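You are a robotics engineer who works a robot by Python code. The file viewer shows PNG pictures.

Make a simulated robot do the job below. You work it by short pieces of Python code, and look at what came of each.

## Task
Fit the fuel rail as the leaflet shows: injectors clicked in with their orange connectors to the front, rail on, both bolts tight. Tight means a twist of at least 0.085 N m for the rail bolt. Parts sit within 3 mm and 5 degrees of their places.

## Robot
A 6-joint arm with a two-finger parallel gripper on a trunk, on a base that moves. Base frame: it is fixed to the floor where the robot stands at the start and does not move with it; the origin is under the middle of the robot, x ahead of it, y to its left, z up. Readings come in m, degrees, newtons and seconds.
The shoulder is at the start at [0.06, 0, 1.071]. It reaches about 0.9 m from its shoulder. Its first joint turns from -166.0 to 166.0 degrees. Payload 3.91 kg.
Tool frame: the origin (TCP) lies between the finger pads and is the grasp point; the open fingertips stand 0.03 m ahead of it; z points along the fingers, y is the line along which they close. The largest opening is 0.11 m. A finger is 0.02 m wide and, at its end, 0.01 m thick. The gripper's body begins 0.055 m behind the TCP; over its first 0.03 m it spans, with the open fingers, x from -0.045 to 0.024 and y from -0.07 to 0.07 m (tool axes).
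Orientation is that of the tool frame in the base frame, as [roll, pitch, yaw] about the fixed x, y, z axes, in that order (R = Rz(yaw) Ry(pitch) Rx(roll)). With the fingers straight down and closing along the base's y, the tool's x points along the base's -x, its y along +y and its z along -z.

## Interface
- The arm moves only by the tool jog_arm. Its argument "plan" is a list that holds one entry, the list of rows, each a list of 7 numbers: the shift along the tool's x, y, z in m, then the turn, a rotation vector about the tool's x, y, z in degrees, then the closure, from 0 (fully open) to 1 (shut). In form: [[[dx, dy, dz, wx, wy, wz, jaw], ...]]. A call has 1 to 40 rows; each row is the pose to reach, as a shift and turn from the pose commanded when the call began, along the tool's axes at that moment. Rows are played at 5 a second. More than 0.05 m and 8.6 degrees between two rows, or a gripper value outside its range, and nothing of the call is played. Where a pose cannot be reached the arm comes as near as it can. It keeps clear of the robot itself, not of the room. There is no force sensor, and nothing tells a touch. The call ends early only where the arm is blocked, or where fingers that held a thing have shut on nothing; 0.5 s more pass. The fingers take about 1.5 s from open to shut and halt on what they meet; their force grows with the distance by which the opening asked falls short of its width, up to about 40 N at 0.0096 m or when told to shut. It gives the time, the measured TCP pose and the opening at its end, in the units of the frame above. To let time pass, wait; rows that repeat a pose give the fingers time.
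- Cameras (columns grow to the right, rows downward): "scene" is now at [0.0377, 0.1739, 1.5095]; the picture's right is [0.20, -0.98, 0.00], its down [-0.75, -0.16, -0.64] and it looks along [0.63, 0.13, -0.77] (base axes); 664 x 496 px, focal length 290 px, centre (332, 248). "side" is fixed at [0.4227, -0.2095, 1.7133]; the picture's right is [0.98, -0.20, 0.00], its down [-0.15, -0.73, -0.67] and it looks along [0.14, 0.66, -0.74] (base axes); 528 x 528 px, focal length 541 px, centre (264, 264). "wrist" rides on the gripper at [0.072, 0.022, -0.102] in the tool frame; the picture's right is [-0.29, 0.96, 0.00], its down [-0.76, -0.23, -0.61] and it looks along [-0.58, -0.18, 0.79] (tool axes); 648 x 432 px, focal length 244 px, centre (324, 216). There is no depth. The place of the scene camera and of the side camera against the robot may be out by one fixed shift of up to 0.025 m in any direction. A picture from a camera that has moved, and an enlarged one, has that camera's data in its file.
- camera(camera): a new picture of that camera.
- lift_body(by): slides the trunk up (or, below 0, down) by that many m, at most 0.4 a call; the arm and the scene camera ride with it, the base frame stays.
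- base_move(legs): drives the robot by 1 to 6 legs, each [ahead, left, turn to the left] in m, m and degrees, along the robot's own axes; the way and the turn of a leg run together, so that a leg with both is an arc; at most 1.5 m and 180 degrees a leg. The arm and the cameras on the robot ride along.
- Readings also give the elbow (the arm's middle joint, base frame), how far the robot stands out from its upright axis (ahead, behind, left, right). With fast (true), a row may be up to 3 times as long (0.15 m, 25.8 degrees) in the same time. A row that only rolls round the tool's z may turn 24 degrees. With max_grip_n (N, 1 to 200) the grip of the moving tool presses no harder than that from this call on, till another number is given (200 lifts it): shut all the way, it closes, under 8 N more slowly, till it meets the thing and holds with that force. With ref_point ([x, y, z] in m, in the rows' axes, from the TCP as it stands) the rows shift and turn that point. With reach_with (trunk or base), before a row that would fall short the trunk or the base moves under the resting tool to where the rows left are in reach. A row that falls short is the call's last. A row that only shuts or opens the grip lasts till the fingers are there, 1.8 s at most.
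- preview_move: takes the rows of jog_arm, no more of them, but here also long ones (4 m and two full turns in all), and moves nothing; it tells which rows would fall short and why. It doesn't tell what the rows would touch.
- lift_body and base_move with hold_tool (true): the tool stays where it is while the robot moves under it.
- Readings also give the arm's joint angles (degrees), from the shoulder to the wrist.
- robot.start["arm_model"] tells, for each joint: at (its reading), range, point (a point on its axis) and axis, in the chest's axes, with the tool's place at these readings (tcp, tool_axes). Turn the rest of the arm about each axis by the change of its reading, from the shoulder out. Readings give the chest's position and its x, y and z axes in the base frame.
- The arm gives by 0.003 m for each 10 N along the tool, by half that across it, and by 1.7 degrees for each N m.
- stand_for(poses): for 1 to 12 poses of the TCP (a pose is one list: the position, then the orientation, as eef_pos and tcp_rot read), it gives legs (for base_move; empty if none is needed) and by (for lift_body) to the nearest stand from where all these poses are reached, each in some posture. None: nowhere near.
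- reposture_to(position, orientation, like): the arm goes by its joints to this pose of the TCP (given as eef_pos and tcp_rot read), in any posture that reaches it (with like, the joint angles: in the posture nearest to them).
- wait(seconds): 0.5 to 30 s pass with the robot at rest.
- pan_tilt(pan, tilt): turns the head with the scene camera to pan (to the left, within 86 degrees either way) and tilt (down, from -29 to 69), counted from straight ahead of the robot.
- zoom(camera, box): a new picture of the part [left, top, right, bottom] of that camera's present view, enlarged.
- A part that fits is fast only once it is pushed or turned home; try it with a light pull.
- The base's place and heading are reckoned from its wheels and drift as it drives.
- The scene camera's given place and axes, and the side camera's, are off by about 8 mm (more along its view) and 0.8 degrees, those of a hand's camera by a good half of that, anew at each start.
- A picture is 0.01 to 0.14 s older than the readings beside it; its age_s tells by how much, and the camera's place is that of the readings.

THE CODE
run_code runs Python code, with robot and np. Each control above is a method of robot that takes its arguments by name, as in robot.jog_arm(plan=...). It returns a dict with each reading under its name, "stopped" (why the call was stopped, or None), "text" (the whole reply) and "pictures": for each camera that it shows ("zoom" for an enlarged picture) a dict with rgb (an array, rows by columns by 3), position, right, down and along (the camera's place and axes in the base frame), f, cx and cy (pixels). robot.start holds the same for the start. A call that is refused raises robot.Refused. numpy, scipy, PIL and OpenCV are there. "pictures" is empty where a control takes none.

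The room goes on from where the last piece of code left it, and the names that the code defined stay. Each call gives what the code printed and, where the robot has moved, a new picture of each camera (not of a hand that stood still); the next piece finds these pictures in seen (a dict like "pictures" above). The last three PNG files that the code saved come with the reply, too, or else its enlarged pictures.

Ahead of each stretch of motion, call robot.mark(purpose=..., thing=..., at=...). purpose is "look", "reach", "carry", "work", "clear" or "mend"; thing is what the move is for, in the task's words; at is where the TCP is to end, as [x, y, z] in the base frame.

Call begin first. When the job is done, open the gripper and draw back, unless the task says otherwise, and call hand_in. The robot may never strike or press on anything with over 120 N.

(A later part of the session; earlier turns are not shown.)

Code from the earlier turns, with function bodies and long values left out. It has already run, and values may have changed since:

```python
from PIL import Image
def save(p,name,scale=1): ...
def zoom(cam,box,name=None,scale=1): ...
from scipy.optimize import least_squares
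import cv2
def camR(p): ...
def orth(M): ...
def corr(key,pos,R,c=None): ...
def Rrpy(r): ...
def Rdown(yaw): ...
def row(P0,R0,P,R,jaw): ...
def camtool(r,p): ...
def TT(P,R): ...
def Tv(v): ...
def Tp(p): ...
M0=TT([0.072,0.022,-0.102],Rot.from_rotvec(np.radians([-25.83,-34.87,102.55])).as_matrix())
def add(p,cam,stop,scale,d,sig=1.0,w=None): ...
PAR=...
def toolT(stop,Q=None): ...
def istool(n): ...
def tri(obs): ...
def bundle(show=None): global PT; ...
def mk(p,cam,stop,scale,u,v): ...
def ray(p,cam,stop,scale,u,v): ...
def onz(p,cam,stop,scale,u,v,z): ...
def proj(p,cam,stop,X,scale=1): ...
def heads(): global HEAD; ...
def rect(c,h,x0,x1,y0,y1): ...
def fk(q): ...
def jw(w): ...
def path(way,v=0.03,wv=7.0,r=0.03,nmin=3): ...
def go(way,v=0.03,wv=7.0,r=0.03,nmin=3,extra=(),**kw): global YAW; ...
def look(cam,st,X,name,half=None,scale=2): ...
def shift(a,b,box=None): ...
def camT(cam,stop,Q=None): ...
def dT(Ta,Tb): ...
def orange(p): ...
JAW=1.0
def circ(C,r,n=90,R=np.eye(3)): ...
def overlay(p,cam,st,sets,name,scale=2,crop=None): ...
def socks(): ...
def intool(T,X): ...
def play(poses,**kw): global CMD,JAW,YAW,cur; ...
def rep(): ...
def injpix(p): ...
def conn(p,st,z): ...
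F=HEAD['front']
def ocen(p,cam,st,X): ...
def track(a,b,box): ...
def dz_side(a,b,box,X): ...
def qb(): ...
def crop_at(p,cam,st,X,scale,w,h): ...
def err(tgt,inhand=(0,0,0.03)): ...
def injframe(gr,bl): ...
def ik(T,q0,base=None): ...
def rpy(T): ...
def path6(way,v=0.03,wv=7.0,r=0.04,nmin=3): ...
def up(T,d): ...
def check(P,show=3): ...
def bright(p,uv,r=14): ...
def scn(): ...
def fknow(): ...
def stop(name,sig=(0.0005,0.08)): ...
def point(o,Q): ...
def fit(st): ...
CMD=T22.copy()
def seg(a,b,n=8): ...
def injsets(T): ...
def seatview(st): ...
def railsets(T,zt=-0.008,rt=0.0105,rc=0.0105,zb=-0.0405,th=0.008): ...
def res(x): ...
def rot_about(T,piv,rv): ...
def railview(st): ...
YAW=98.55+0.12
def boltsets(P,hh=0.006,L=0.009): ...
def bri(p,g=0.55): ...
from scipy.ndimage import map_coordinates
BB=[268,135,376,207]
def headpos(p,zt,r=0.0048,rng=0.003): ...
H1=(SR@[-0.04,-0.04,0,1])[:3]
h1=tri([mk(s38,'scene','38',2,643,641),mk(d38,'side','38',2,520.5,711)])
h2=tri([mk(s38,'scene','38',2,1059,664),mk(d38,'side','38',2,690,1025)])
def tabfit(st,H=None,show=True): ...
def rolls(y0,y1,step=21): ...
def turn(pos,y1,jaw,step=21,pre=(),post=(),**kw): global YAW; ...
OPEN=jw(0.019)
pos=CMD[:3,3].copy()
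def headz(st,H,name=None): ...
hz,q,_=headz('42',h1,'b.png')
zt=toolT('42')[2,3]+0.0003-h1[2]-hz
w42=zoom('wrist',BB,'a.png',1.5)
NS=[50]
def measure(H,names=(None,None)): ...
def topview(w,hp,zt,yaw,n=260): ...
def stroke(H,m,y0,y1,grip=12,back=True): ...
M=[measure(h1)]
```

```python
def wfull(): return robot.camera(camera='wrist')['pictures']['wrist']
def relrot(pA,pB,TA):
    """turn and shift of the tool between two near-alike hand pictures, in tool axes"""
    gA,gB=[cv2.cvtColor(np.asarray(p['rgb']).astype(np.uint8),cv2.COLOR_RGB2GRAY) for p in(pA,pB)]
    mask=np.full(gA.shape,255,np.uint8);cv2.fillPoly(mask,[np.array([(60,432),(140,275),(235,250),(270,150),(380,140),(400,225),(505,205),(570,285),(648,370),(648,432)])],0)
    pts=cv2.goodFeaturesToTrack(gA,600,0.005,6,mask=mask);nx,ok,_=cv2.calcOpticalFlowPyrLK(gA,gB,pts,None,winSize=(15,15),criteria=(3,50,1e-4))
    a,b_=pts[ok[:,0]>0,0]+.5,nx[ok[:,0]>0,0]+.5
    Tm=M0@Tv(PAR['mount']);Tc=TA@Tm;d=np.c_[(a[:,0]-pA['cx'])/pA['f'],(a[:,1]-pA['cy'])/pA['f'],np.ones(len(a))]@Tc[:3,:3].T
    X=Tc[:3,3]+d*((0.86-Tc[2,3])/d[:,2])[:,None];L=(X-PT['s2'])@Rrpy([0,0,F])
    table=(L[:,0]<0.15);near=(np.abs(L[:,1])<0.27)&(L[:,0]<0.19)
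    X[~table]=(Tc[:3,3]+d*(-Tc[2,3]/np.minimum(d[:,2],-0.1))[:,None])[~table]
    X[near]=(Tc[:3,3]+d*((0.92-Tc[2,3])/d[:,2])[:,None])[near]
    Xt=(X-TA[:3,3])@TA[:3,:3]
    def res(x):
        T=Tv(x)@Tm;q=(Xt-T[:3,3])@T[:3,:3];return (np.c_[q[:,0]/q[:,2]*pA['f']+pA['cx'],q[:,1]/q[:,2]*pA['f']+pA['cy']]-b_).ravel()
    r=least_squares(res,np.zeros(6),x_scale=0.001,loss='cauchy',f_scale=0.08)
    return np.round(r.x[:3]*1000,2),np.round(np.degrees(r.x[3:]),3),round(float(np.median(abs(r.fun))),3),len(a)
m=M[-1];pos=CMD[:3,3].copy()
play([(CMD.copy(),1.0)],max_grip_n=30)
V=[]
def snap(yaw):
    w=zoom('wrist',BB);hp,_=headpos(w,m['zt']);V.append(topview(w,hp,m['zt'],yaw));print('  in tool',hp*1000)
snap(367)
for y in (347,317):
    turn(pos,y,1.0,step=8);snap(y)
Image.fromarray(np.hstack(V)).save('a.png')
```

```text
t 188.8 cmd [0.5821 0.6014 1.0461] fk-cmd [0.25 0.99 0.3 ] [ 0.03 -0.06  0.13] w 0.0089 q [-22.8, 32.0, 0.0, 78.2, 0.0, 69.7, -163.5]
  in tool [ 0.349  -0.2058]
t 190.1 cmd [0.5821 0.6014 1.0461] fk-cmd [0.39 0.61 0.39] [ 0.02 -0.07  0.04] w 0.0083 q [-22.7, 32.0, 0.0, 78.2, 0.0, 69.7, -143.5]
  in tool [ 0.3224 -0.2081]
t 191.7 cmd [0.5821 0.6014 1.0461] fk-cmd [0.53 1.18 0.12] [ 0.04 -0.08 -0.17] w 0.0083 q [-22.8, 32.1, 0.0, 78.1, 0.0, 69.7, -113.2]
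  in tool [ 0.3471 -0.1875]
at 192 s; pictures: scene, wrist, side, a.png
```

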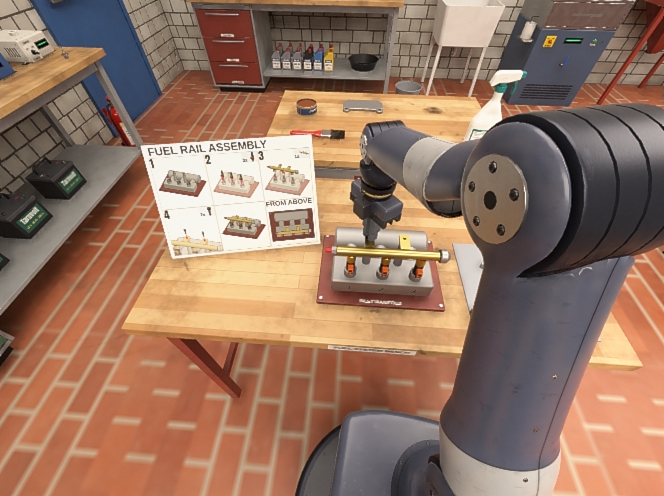

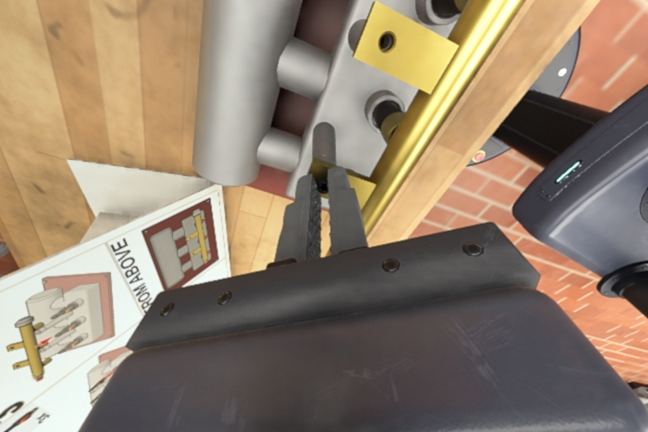

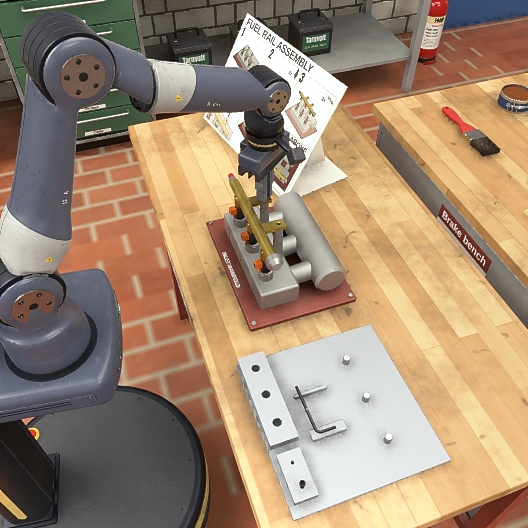

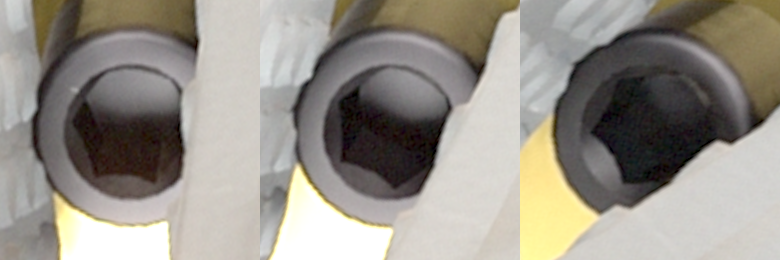

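```python
def inhand_sim(wa,wb_):
    f=lambda w:cv2.GaussianBlur(np.log(np.asarray(w['rgb']).astype(np.float32).mean(2)+5),(0,0),1.2)[300:350,308:358]
    return float(np.corrcoef(f(wa).ravel(),f(wb_).ravel())[0,1])
V=V[-1:]
for y in (272,227):
    turn(pos,y,1.0,step=10);snap(y)
Image.fromarray(np.hstack(V)).save('a.png')
stop('60');look('side','60',H1+[0,0,0.02],'b.png',half=22);
```

```text
t 193.5 cmd [0.5821 0.6014 1.0461] fk-cmd [ 0.72  1.32 -0.16] [ 0.05  0.08 -0.29] w 0.0083 q [-22.7, 32.1, 0.0, 78.1, 0.1, 69.8, -68.2]
  in tool [ 0.3631 -0.2104]
t 195.1 cmd [0.5821 0.6014 1.0461] fk-cmd [ 1.27  1.02 -0.25] [ 0.23 -0.3  -0.11] w 0.0083 q [-22.7, 32.0, 0.0, 78.3, 0.1, 69.3, -23.4]
  in tool [ 0.2991 -0.2154]
at 195 s; pictures: scene, wrist, side, a.png, b.png
```

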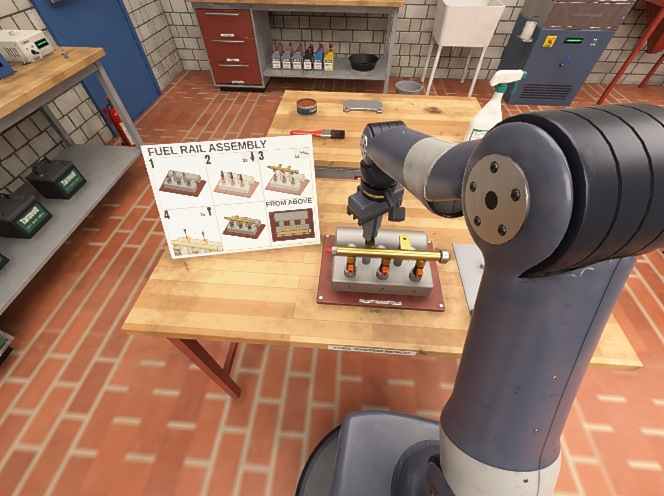

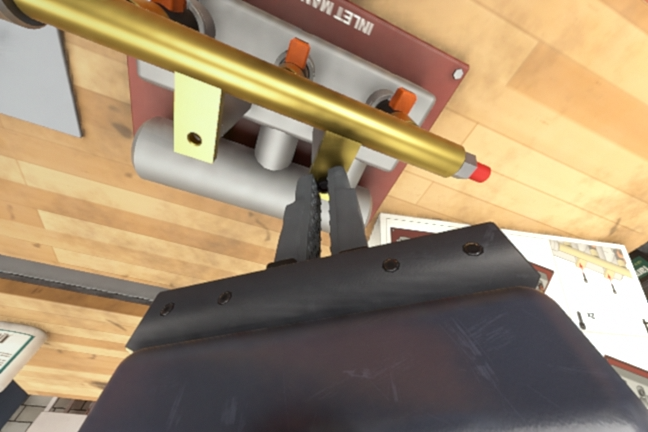

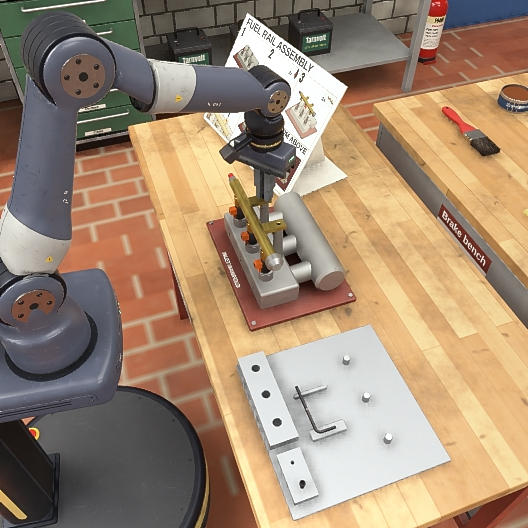

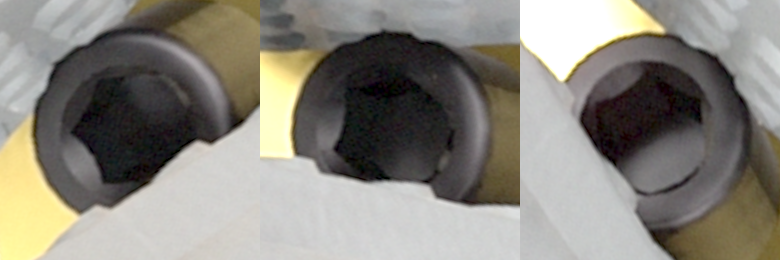

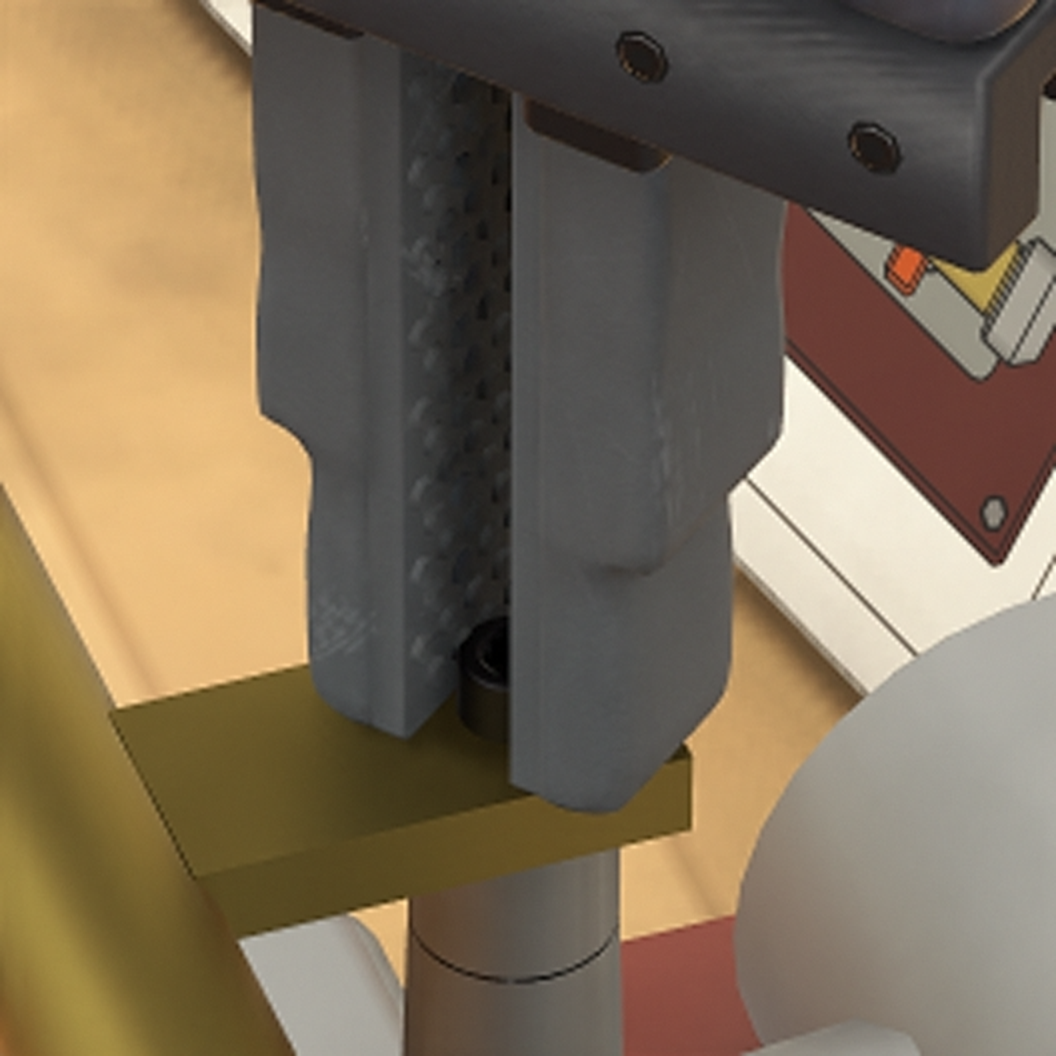

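```python
V=V[-1:]
for y in (182,137):
    turn(pos,y,1.0,step=10);snap(y)
Image.fromarray(np.hstack(V)).save('a.png')
```

```text
t 196.8 cmd [0.5821 0.6014 1.0461] fk-cmd [ 1.36  0.07 -0.09] [-0.05 -0.09  0.06] w 0.0083 q [-22.7, 32.1, 0.0, 78.1, -0.1, 69.7, 21.5]
  in tool [ 0.2189 -0.1998]
t 198.5 cmd [0.5821 0.6014 1.0461] fk-cmd [0.67 0.96 0.46] [0.07 0.06 0.2 ] w 0.0086 q [-22.7, 32.1, 0.0, 78.0, 0.1, 69.9, 66.3]
  in tool [-0.6921  0.    ]
at 199 s; pictures: scene, wrist, side, a.png
```

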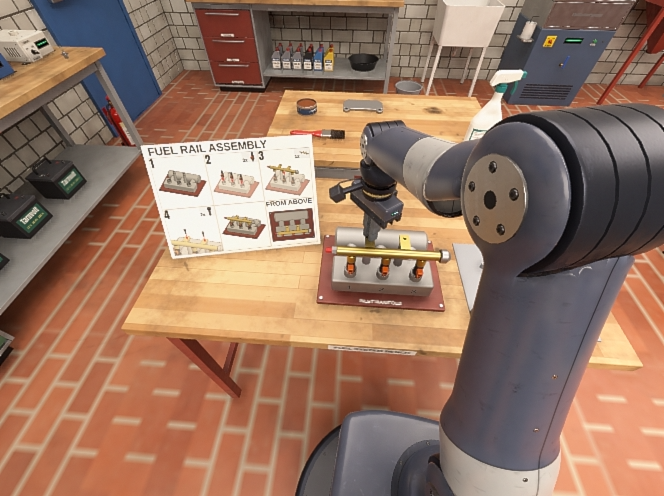

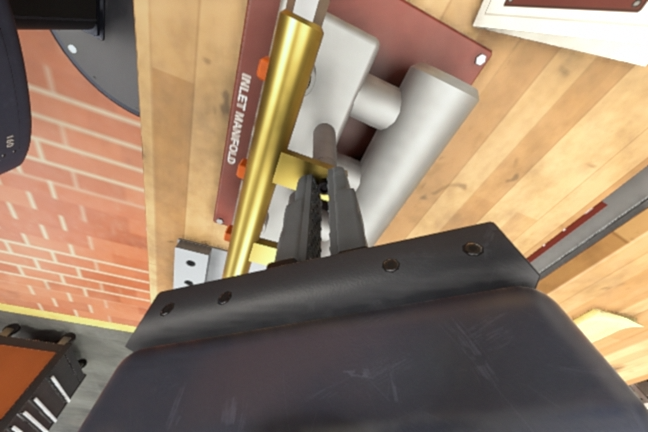

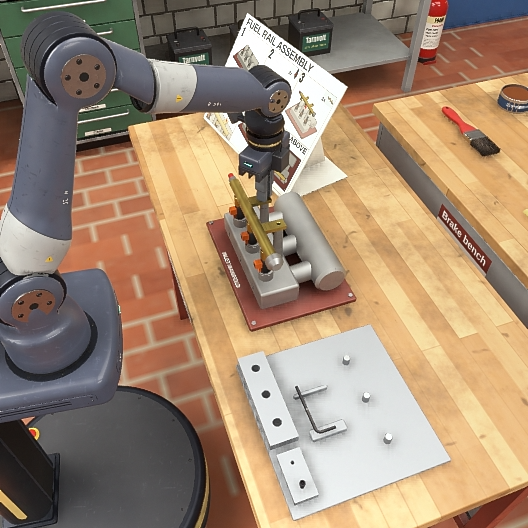

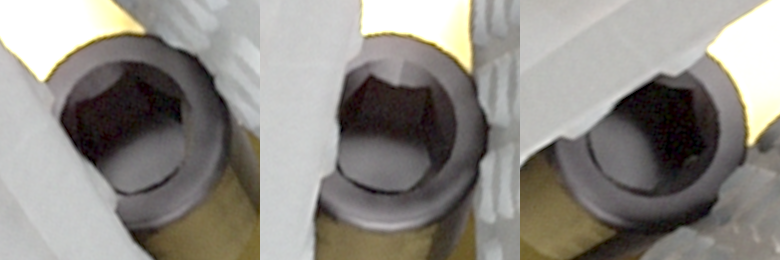

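```python
stop('61');pA=wfull()
robot.mark(purpose='clear',thing='rail bolt',at=[float(h1[0]),float(h1[1]),1.08])
play([(CMD.copy(),OPEN)])
pB=wfull();print(relrot(pA,pB,toolT('61')))
snap(137);Image.fromarray(np.hstack(V[-2:])).save('a.png');zoom('wrist',BB,'b.png',1.5);
```

```text
t 199.1 cmd [0.5821 0.6014 1.0461] fk-cmd [0.39 0.36 0.57] [-0.05  0.12  0.23] w 0.0193 q [-22.7, 32.1, 0.0, 78.0, 0.0, 70.0, 66.3]
(array([-0.23, -0.21, -0.33]), array([ 0.068, -0.003,  0.008]), 0.301, 377)
  in tool [-0.1933  0.3206]
at 199 s; pictures: scene, wrist, side, a.png, b.png
```

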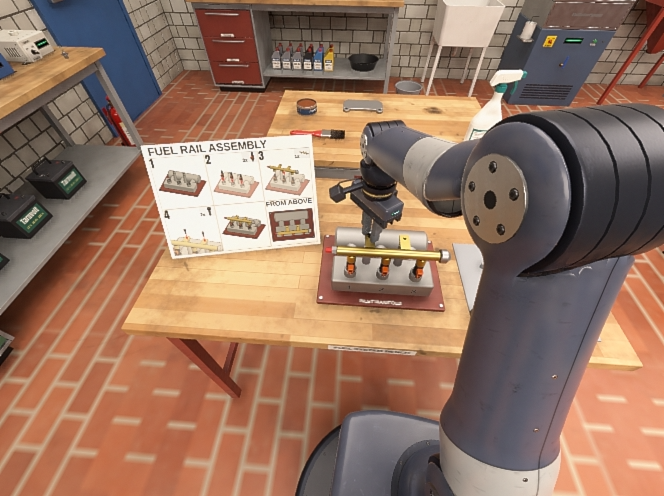

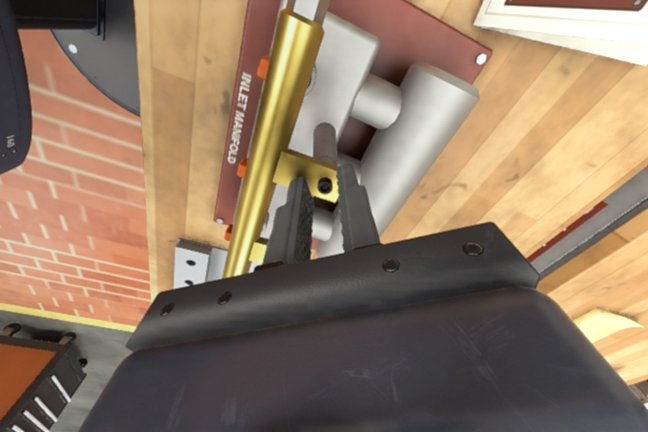

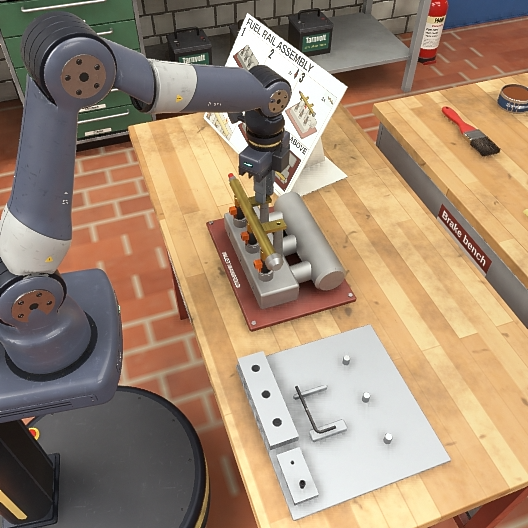

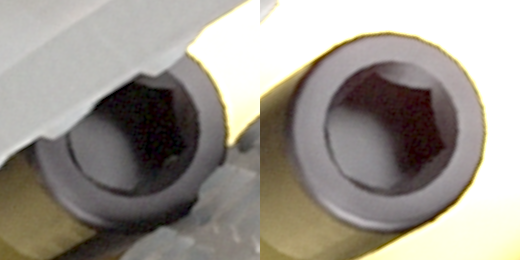

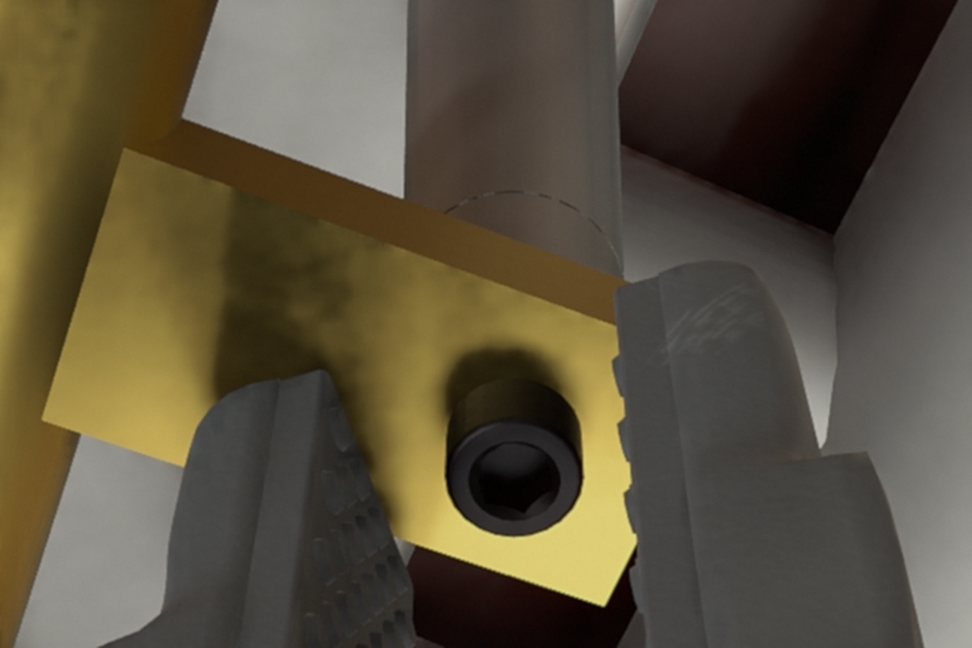

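```python
robot.mark(purpose='work',thing='rail bolt',at=[float(v) for v in pos])
V=V[-1:]
turn(pos,102,1.0,step=6,pre=[(CMD.copy(),1.0)],max_grip_n=200);snap(102)
stop('62');pA=wfull()
robot.mark(purpose='clear',thing='rail bolt',at=[float(h1[0]),float(h1[1]),1.08])
play([(CMD.copy(),OPEN)]);print(relrot(pA,wfull(),toolT('62')));snap(102)
Image.fromarray(np.hstack(V)).save('a.png')
```

```text
t 201.7 cmd [0.5821 0.6014 1.0461] fk-cmd [0.53 0.28 0.06] [-0.1  -0.01  0.27] w 0.0084 q [-22.7, 32.1, 0.0, 78.1, -0.1, 69.8, 101.3]
  in tool [0. 0.]
t 202.2 cmd [0.5821 0.6014 1.0461] fk-cmd [ 0.64  0.26 -0.04] [-0.1  -0.01  0.07] w 0.0187 q [-22.7, 32.1, 0.0, 78.1, -0.1, 69.8, 101.5]
(array([-0.24, -0.58,  1.41]), array([-0.019, -0.088,  0.256]), 0.343, 234)
  in tool [0.     0.0706]
at 202 s; pictures: scene, wrist, side, a.png
```

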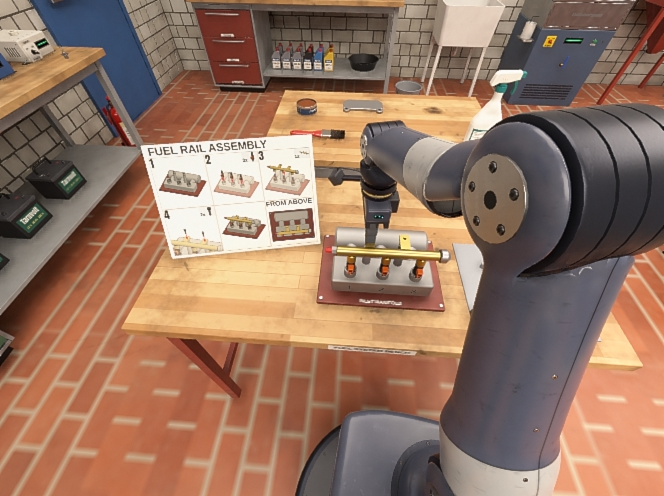

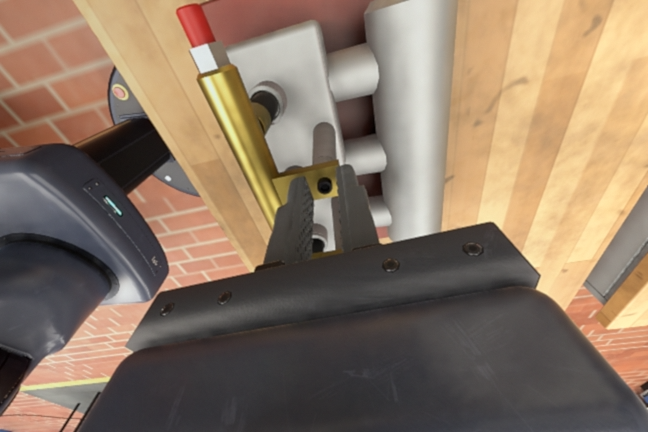

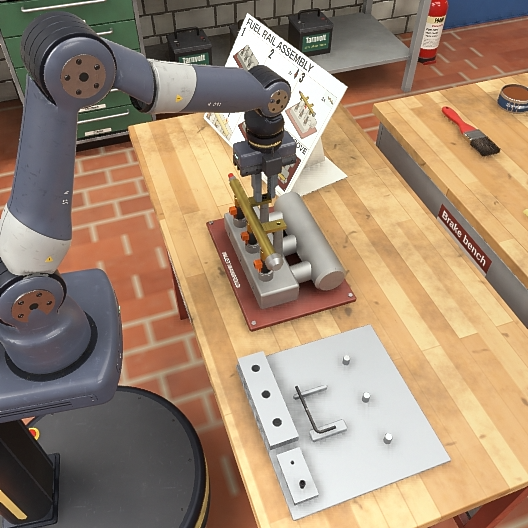

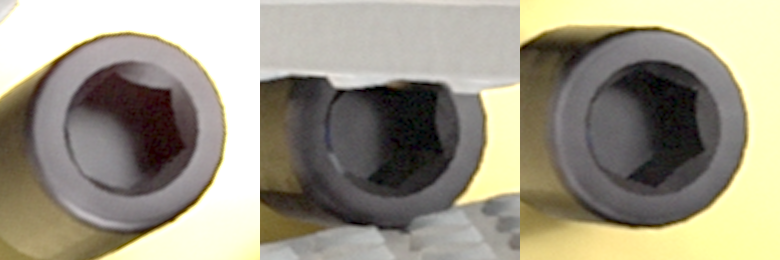

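```python
b=PT['b2'];robot.mark(purpose='reach',thing='rail bolt',at=[float(b[0]),float(b[1]),0.915])
p=CMD[:3,3].copy();c=b+[-0.0003,-0.0008,0]
go([[p[0],p[1],1.085,YAW+3,JAW],[0.565,0.36,1.07,YAW+58,jw(0.022)],[c[0],c[1],0.975,225,jw(0.022)],[c[0],c[1],0.926,225,jw(0.022)]],v=0.028,r=0.022)
stop('63');w63=zoom('wrist',[200,90,440,250],'a.png',2);wb=zoom('wrist',BB);print(headpos(wb,toolT('63')[2,3]+0.0003-b[2]))
hz,q,_=headz('63',h1,'b.png');print(hz);d63=look('side','63',(h1+h2)/2,'c.png',half=30)
```

```text
t 208.1 cmd [0.5393 0.0793 0.926 ] fk-cmd [1.09 2.15 0.02] [-0.08 -0.12 -0.07] w 0.0217 q [41.0, 47.2, 0.0, 76.0, 0.0, 56.6, -85.1]
(array([ 0.0013, -0.0008]), np.float64(1.472633427717086))
0.005500000000000007
at 208 s; pictures: scene, wrist, side, a.png, b.png, c.png
```

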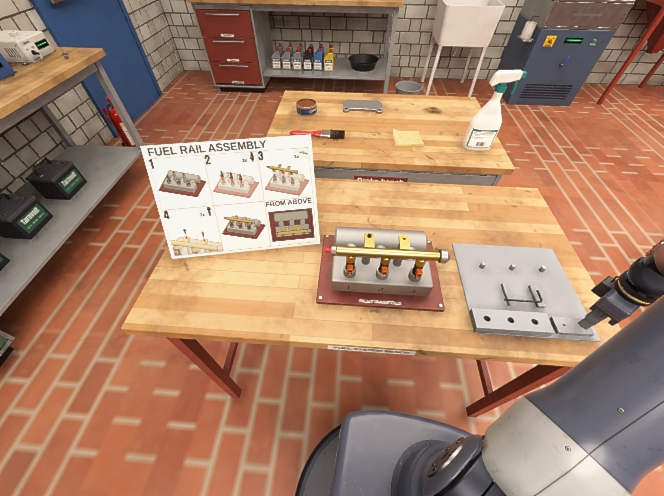

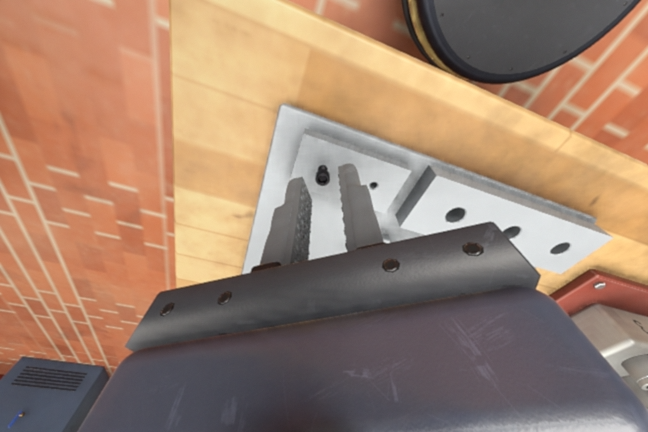

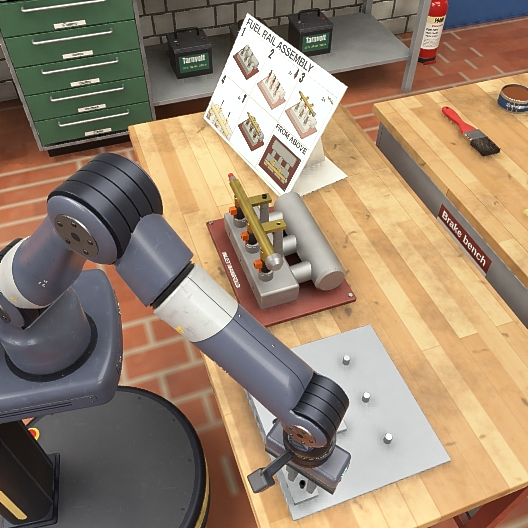

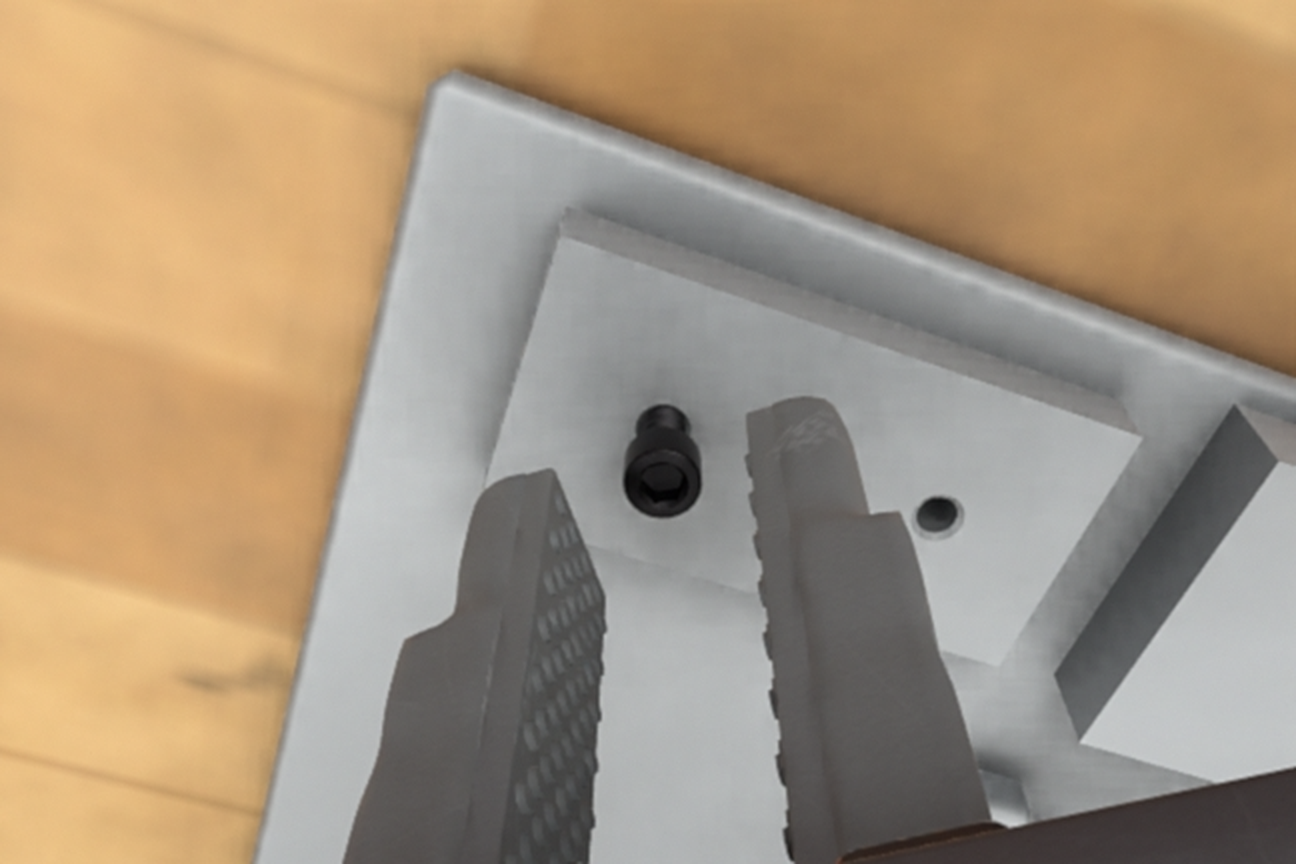

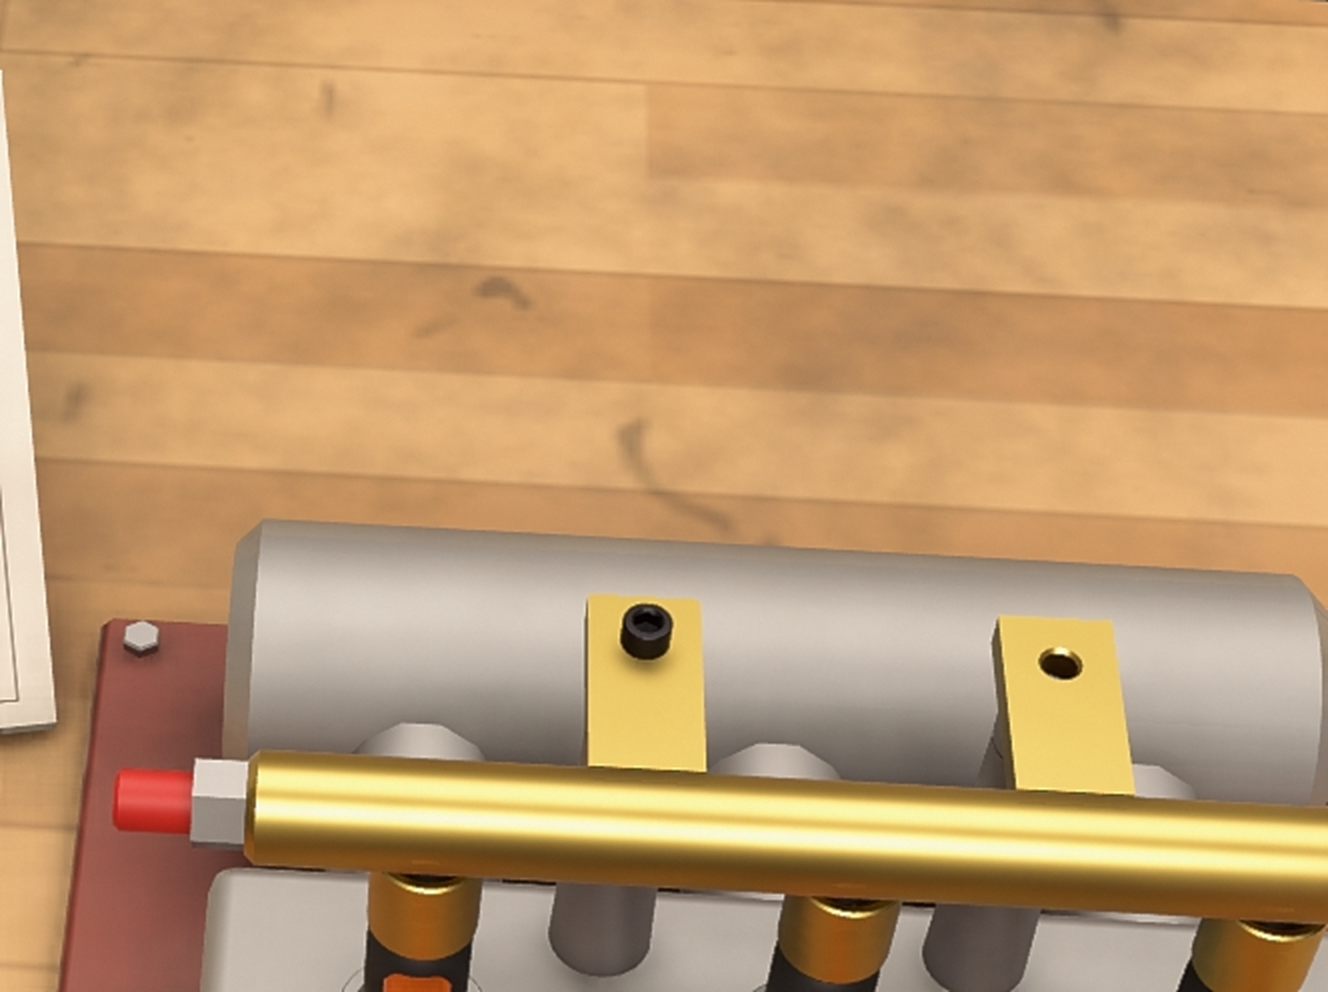

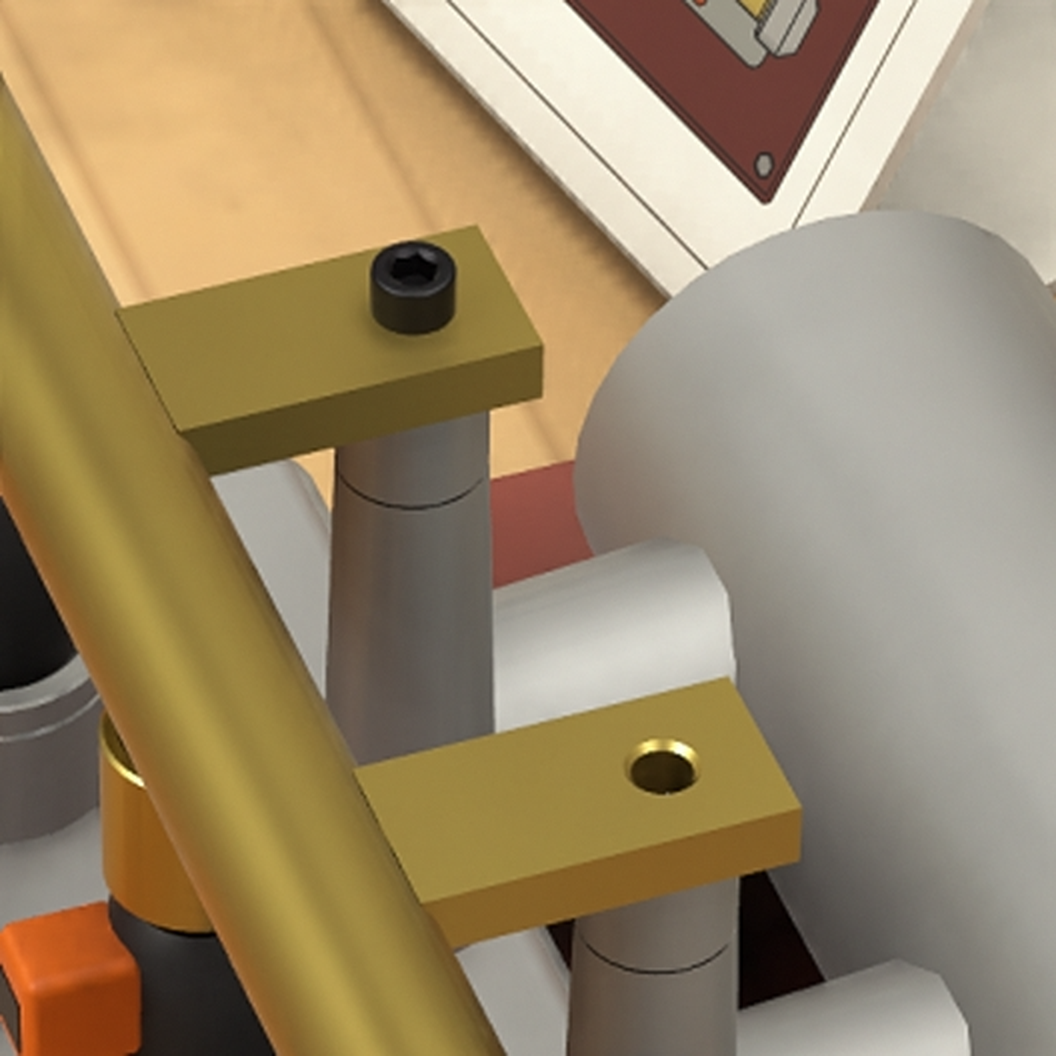

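```python
import inspect
NS[0]=100
x,y=b[0]-0.0002,b[1]-0.0008
robot.mark(purpose='reach',thing='second rail bolt',at=[float(x),float(y),0.9145])
go([[x,y,0.9145,225,jw(0.019)]],nmin=4)
stop('64');zt=toolT('64')[2,3]-b[2]
w=zoom('wrist',BB,'a.png',1.5);hp,q=headpos(w,zt);print(zt,hp*1000,q)
```

```text
t 209.4 cmd [0.5394 0.0793 0.9145] fk-cmd [ 1.36  0.61 -0.12] [-0.07 -0.12 -0.07] w 0.0187 q [41.1, 48.5, 0.0, 76.0, 0.0, 55.3, -85.2]
0.02282602071519435 [0.631  0.1429] 1.3852452248869995
at 209 s; pictures: scene, wrist, side, a.png
```

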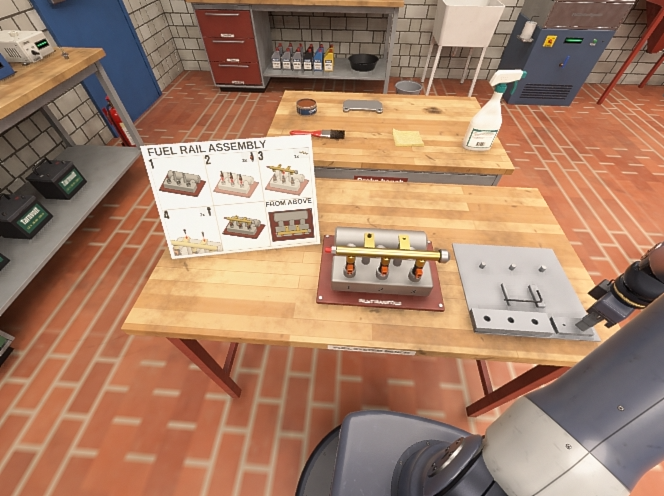

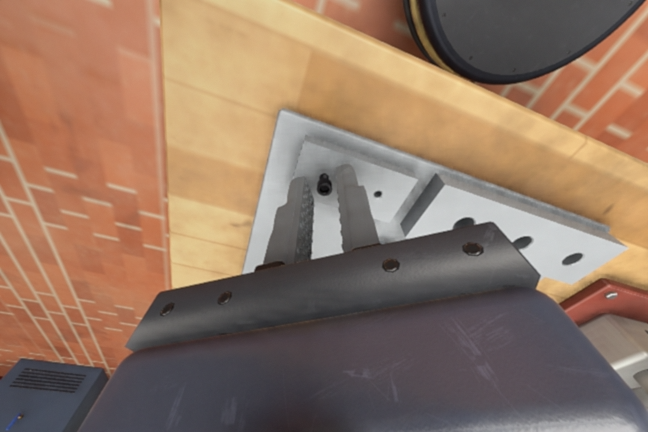

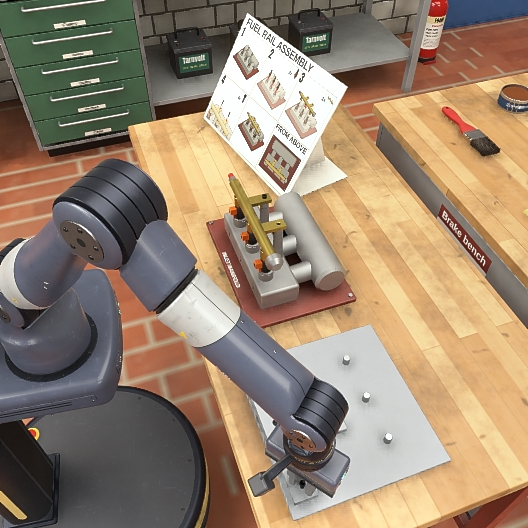

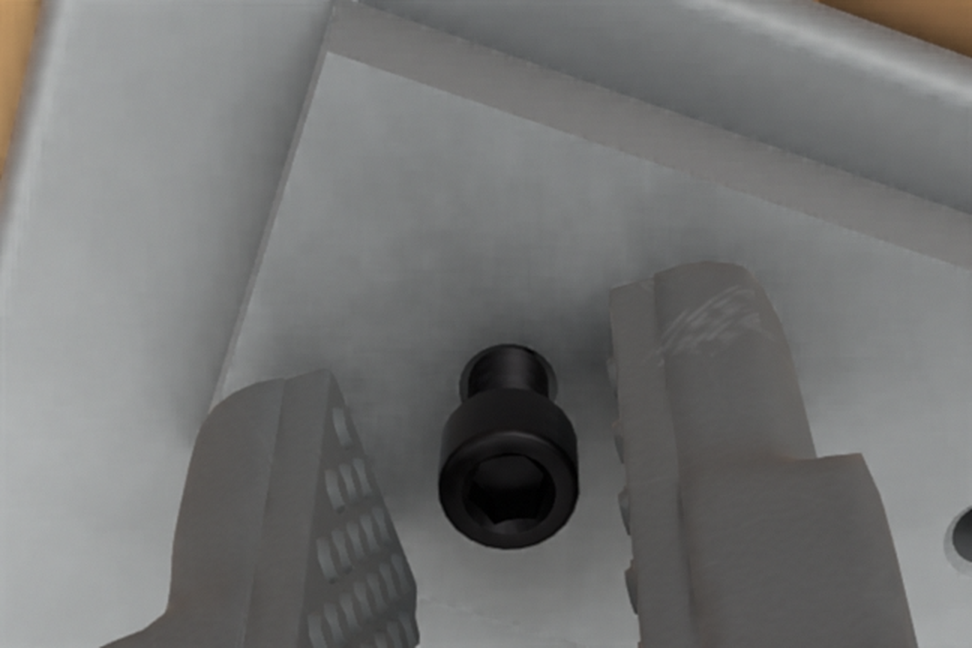

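```python
Gc=CMD@Tv([0.0005,0.0001,-0.0006,0,0,0])
play([(Gc,JAW),(Gc,1.0)],max_grip_n=12)
stop('65');zt=toolT('65')[2,3]-b[2]
wA=zoom('wrist',BB,'a.png',1.5);hp,q=headpos(wA,zt);print(zt,hp*1000,q)
```

```text
t 210.6 cmd [0.5389 0.079  0.9151] fk-cmd [ 1.65  0.77 -0.24] [-0.07  0.   -0.01] w 0.009 q [41.1, 48.5, 0.0, 75.9, -0.1, 55.5, -85.2]
0.023299568040233476 [0. 0.] 0.8776869905999748
at 211 s; pictures: scene, wrist, side, a.png
```

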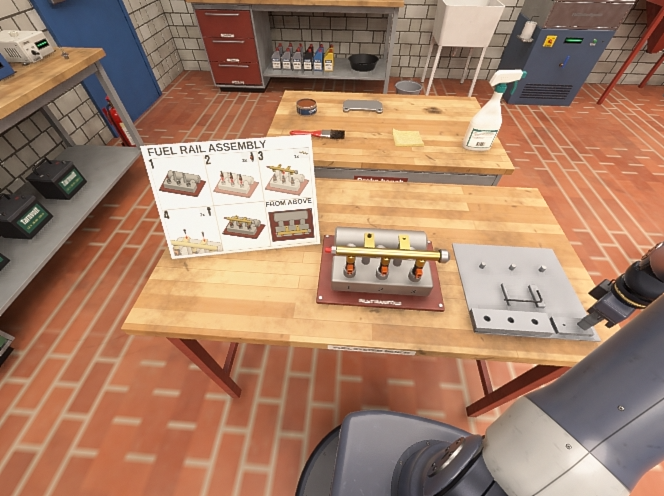

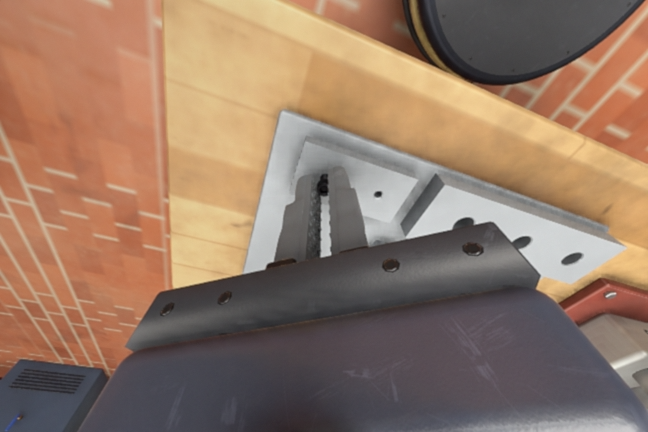

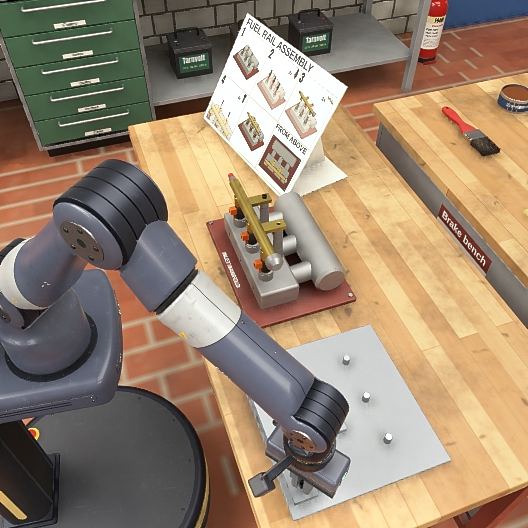

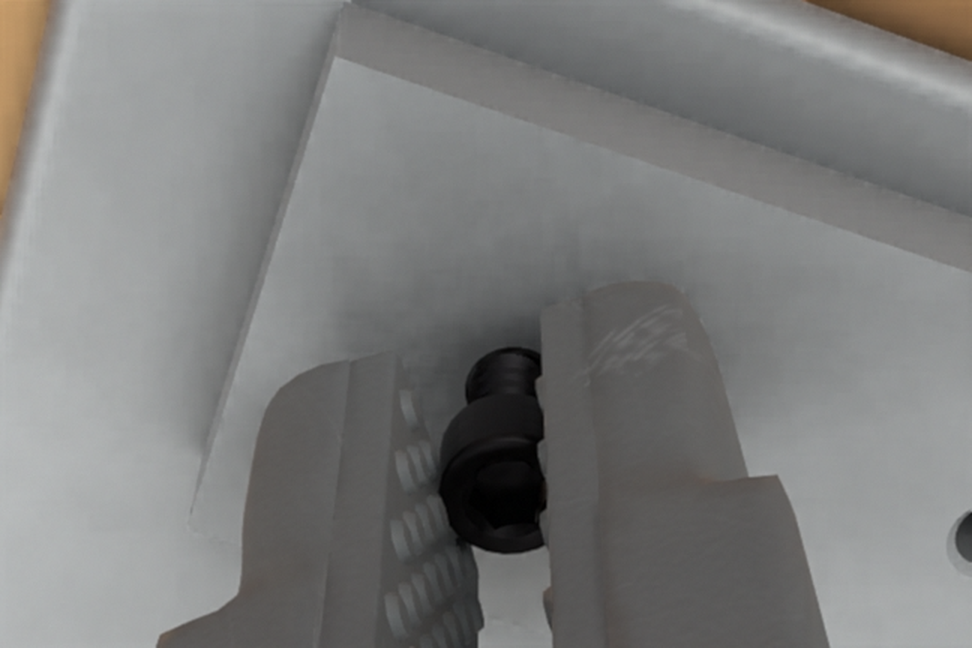

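```python
ZT2=zt
robot.mark(purpose='carry',thing='second rail bolt',at=[float(h2[0]),float(h2[1]),1.048])
x,y=CMD[0,3],CMD[1,3]
go([[x,y,0.937,225,1.0]],v=0.007)
w=zoom('wrist',BB,'a.png',1.5);hp,q=headpos(w,ZT2);print(hp*1000,q)
```

```text
t 212.3 cmd [0.5389 0.079  0.937 ] fk-cmd [ 1.53 -0.03 -0.09] [-0.01 -0.05 -0.07] w 0.009 q [41.2, 46.4, 0.0, 75.2, 0.0, 58.3, -85.3]
[0. 0.] 1.005458101071281
at 212 s; pictures: scene, wrist, side, a.png
```

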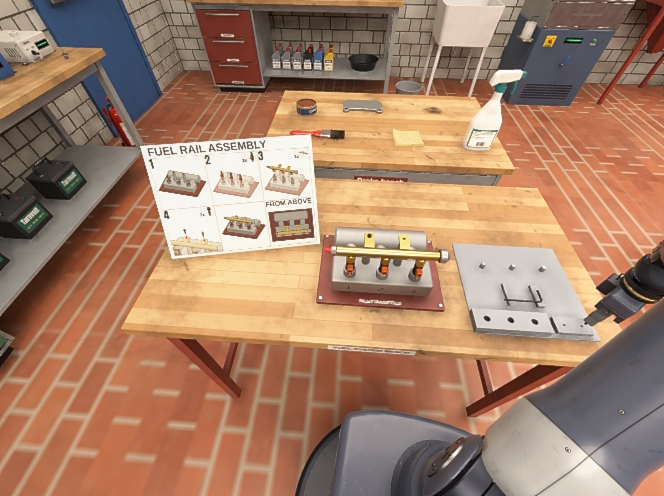

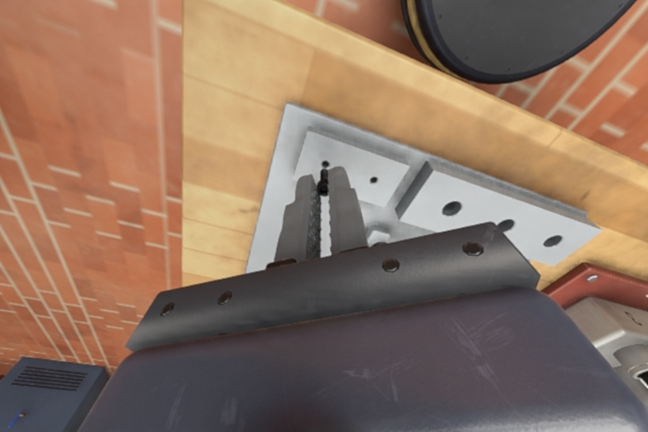

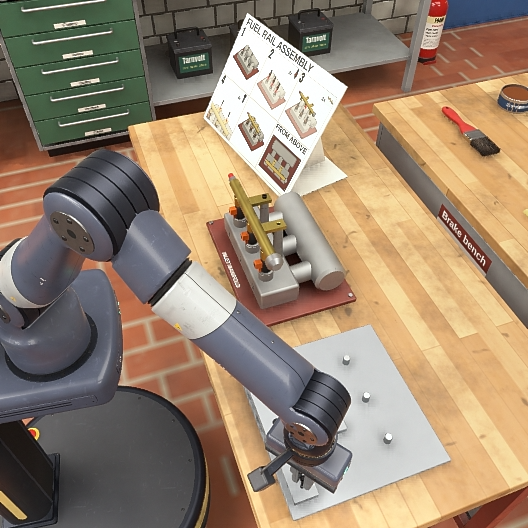

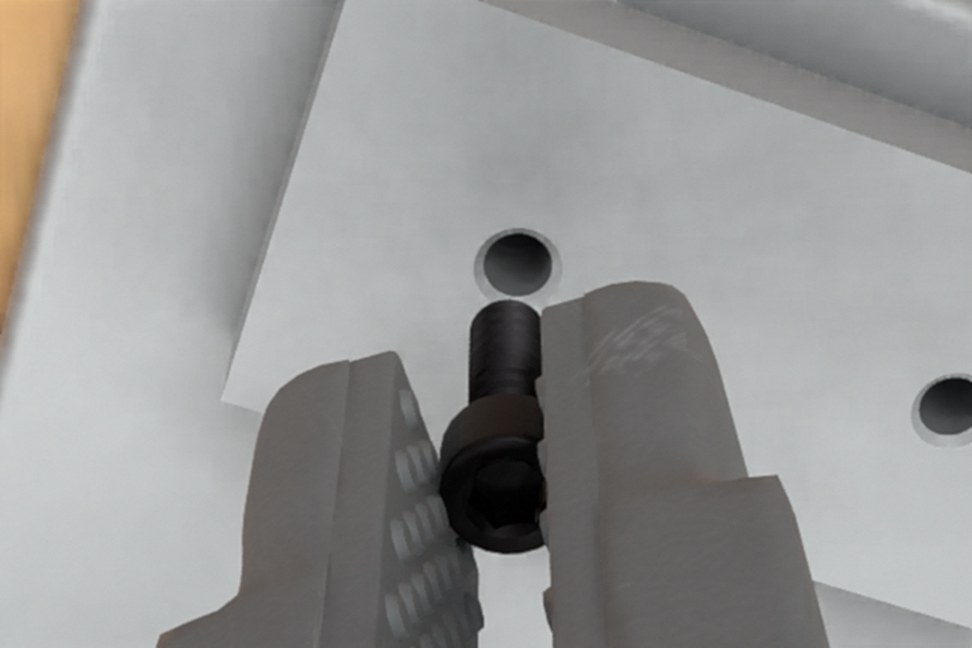

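```python
x2,y2=h2[0]+0.0002,h2[1]-0.0006
way=[[x+0.002,y+0.015,1.00,228,1.0],[0.578,0.36,1.10,305,1.0],[x2,y2,1.10,352,1.0],[x2,y2,1.070,357,1.0]]
Q=path(way,0.022,7.0,0.03,3);print(len(Q));print(np.round(np.array(Q)[::3],3))
go(way,v=0.022)
stop('66')
w=zoom('wrist',[268,110,376,207],'a.png',1.5)
look('scene','66',h2+[0,0,0.012],'b.png',half=30,scale=1.5);look('side','66',h2+[0,0,0.012],'c.png',half=35,scale=1.5)
print(toolT('66')[:3,3])
```

```text
27
[[  0.539   0.081   0.944 225.328   1.   ]
 [  0.542   0.1     0.996 229.926   1.   ]
 [  0.55    0.157   1.024 246.149   1.   ]
 [  0.558   0.216   1.046 263.303   1.   ]
 [  0.566   0.275   1.068 280.457   1.   ]
 [  0.574   0.334   1.09  297.614   1.   ]
 [  0.582   0.397   1.1   315.644   1.   ]
 [  0.588   0.46    1.1   334.019   1.   ]
 [  0.594   0.521   1.091 353.05    1.   ]]
t 218.8 cmd [0.5944 0.5225 1.07  ] fk-cmd [ 1.4  -1.02 -0.47] [-0.18 -0.02 -0.2 ] w 0.009 q [-12.9, 28.7, 0.0, 78.9, -0.2, 72.4, -163.0]
[0.5958 0.5215 1.0695]
at 219 s; pictures: scene, wrist, side, a.png, b.png, c.png
```

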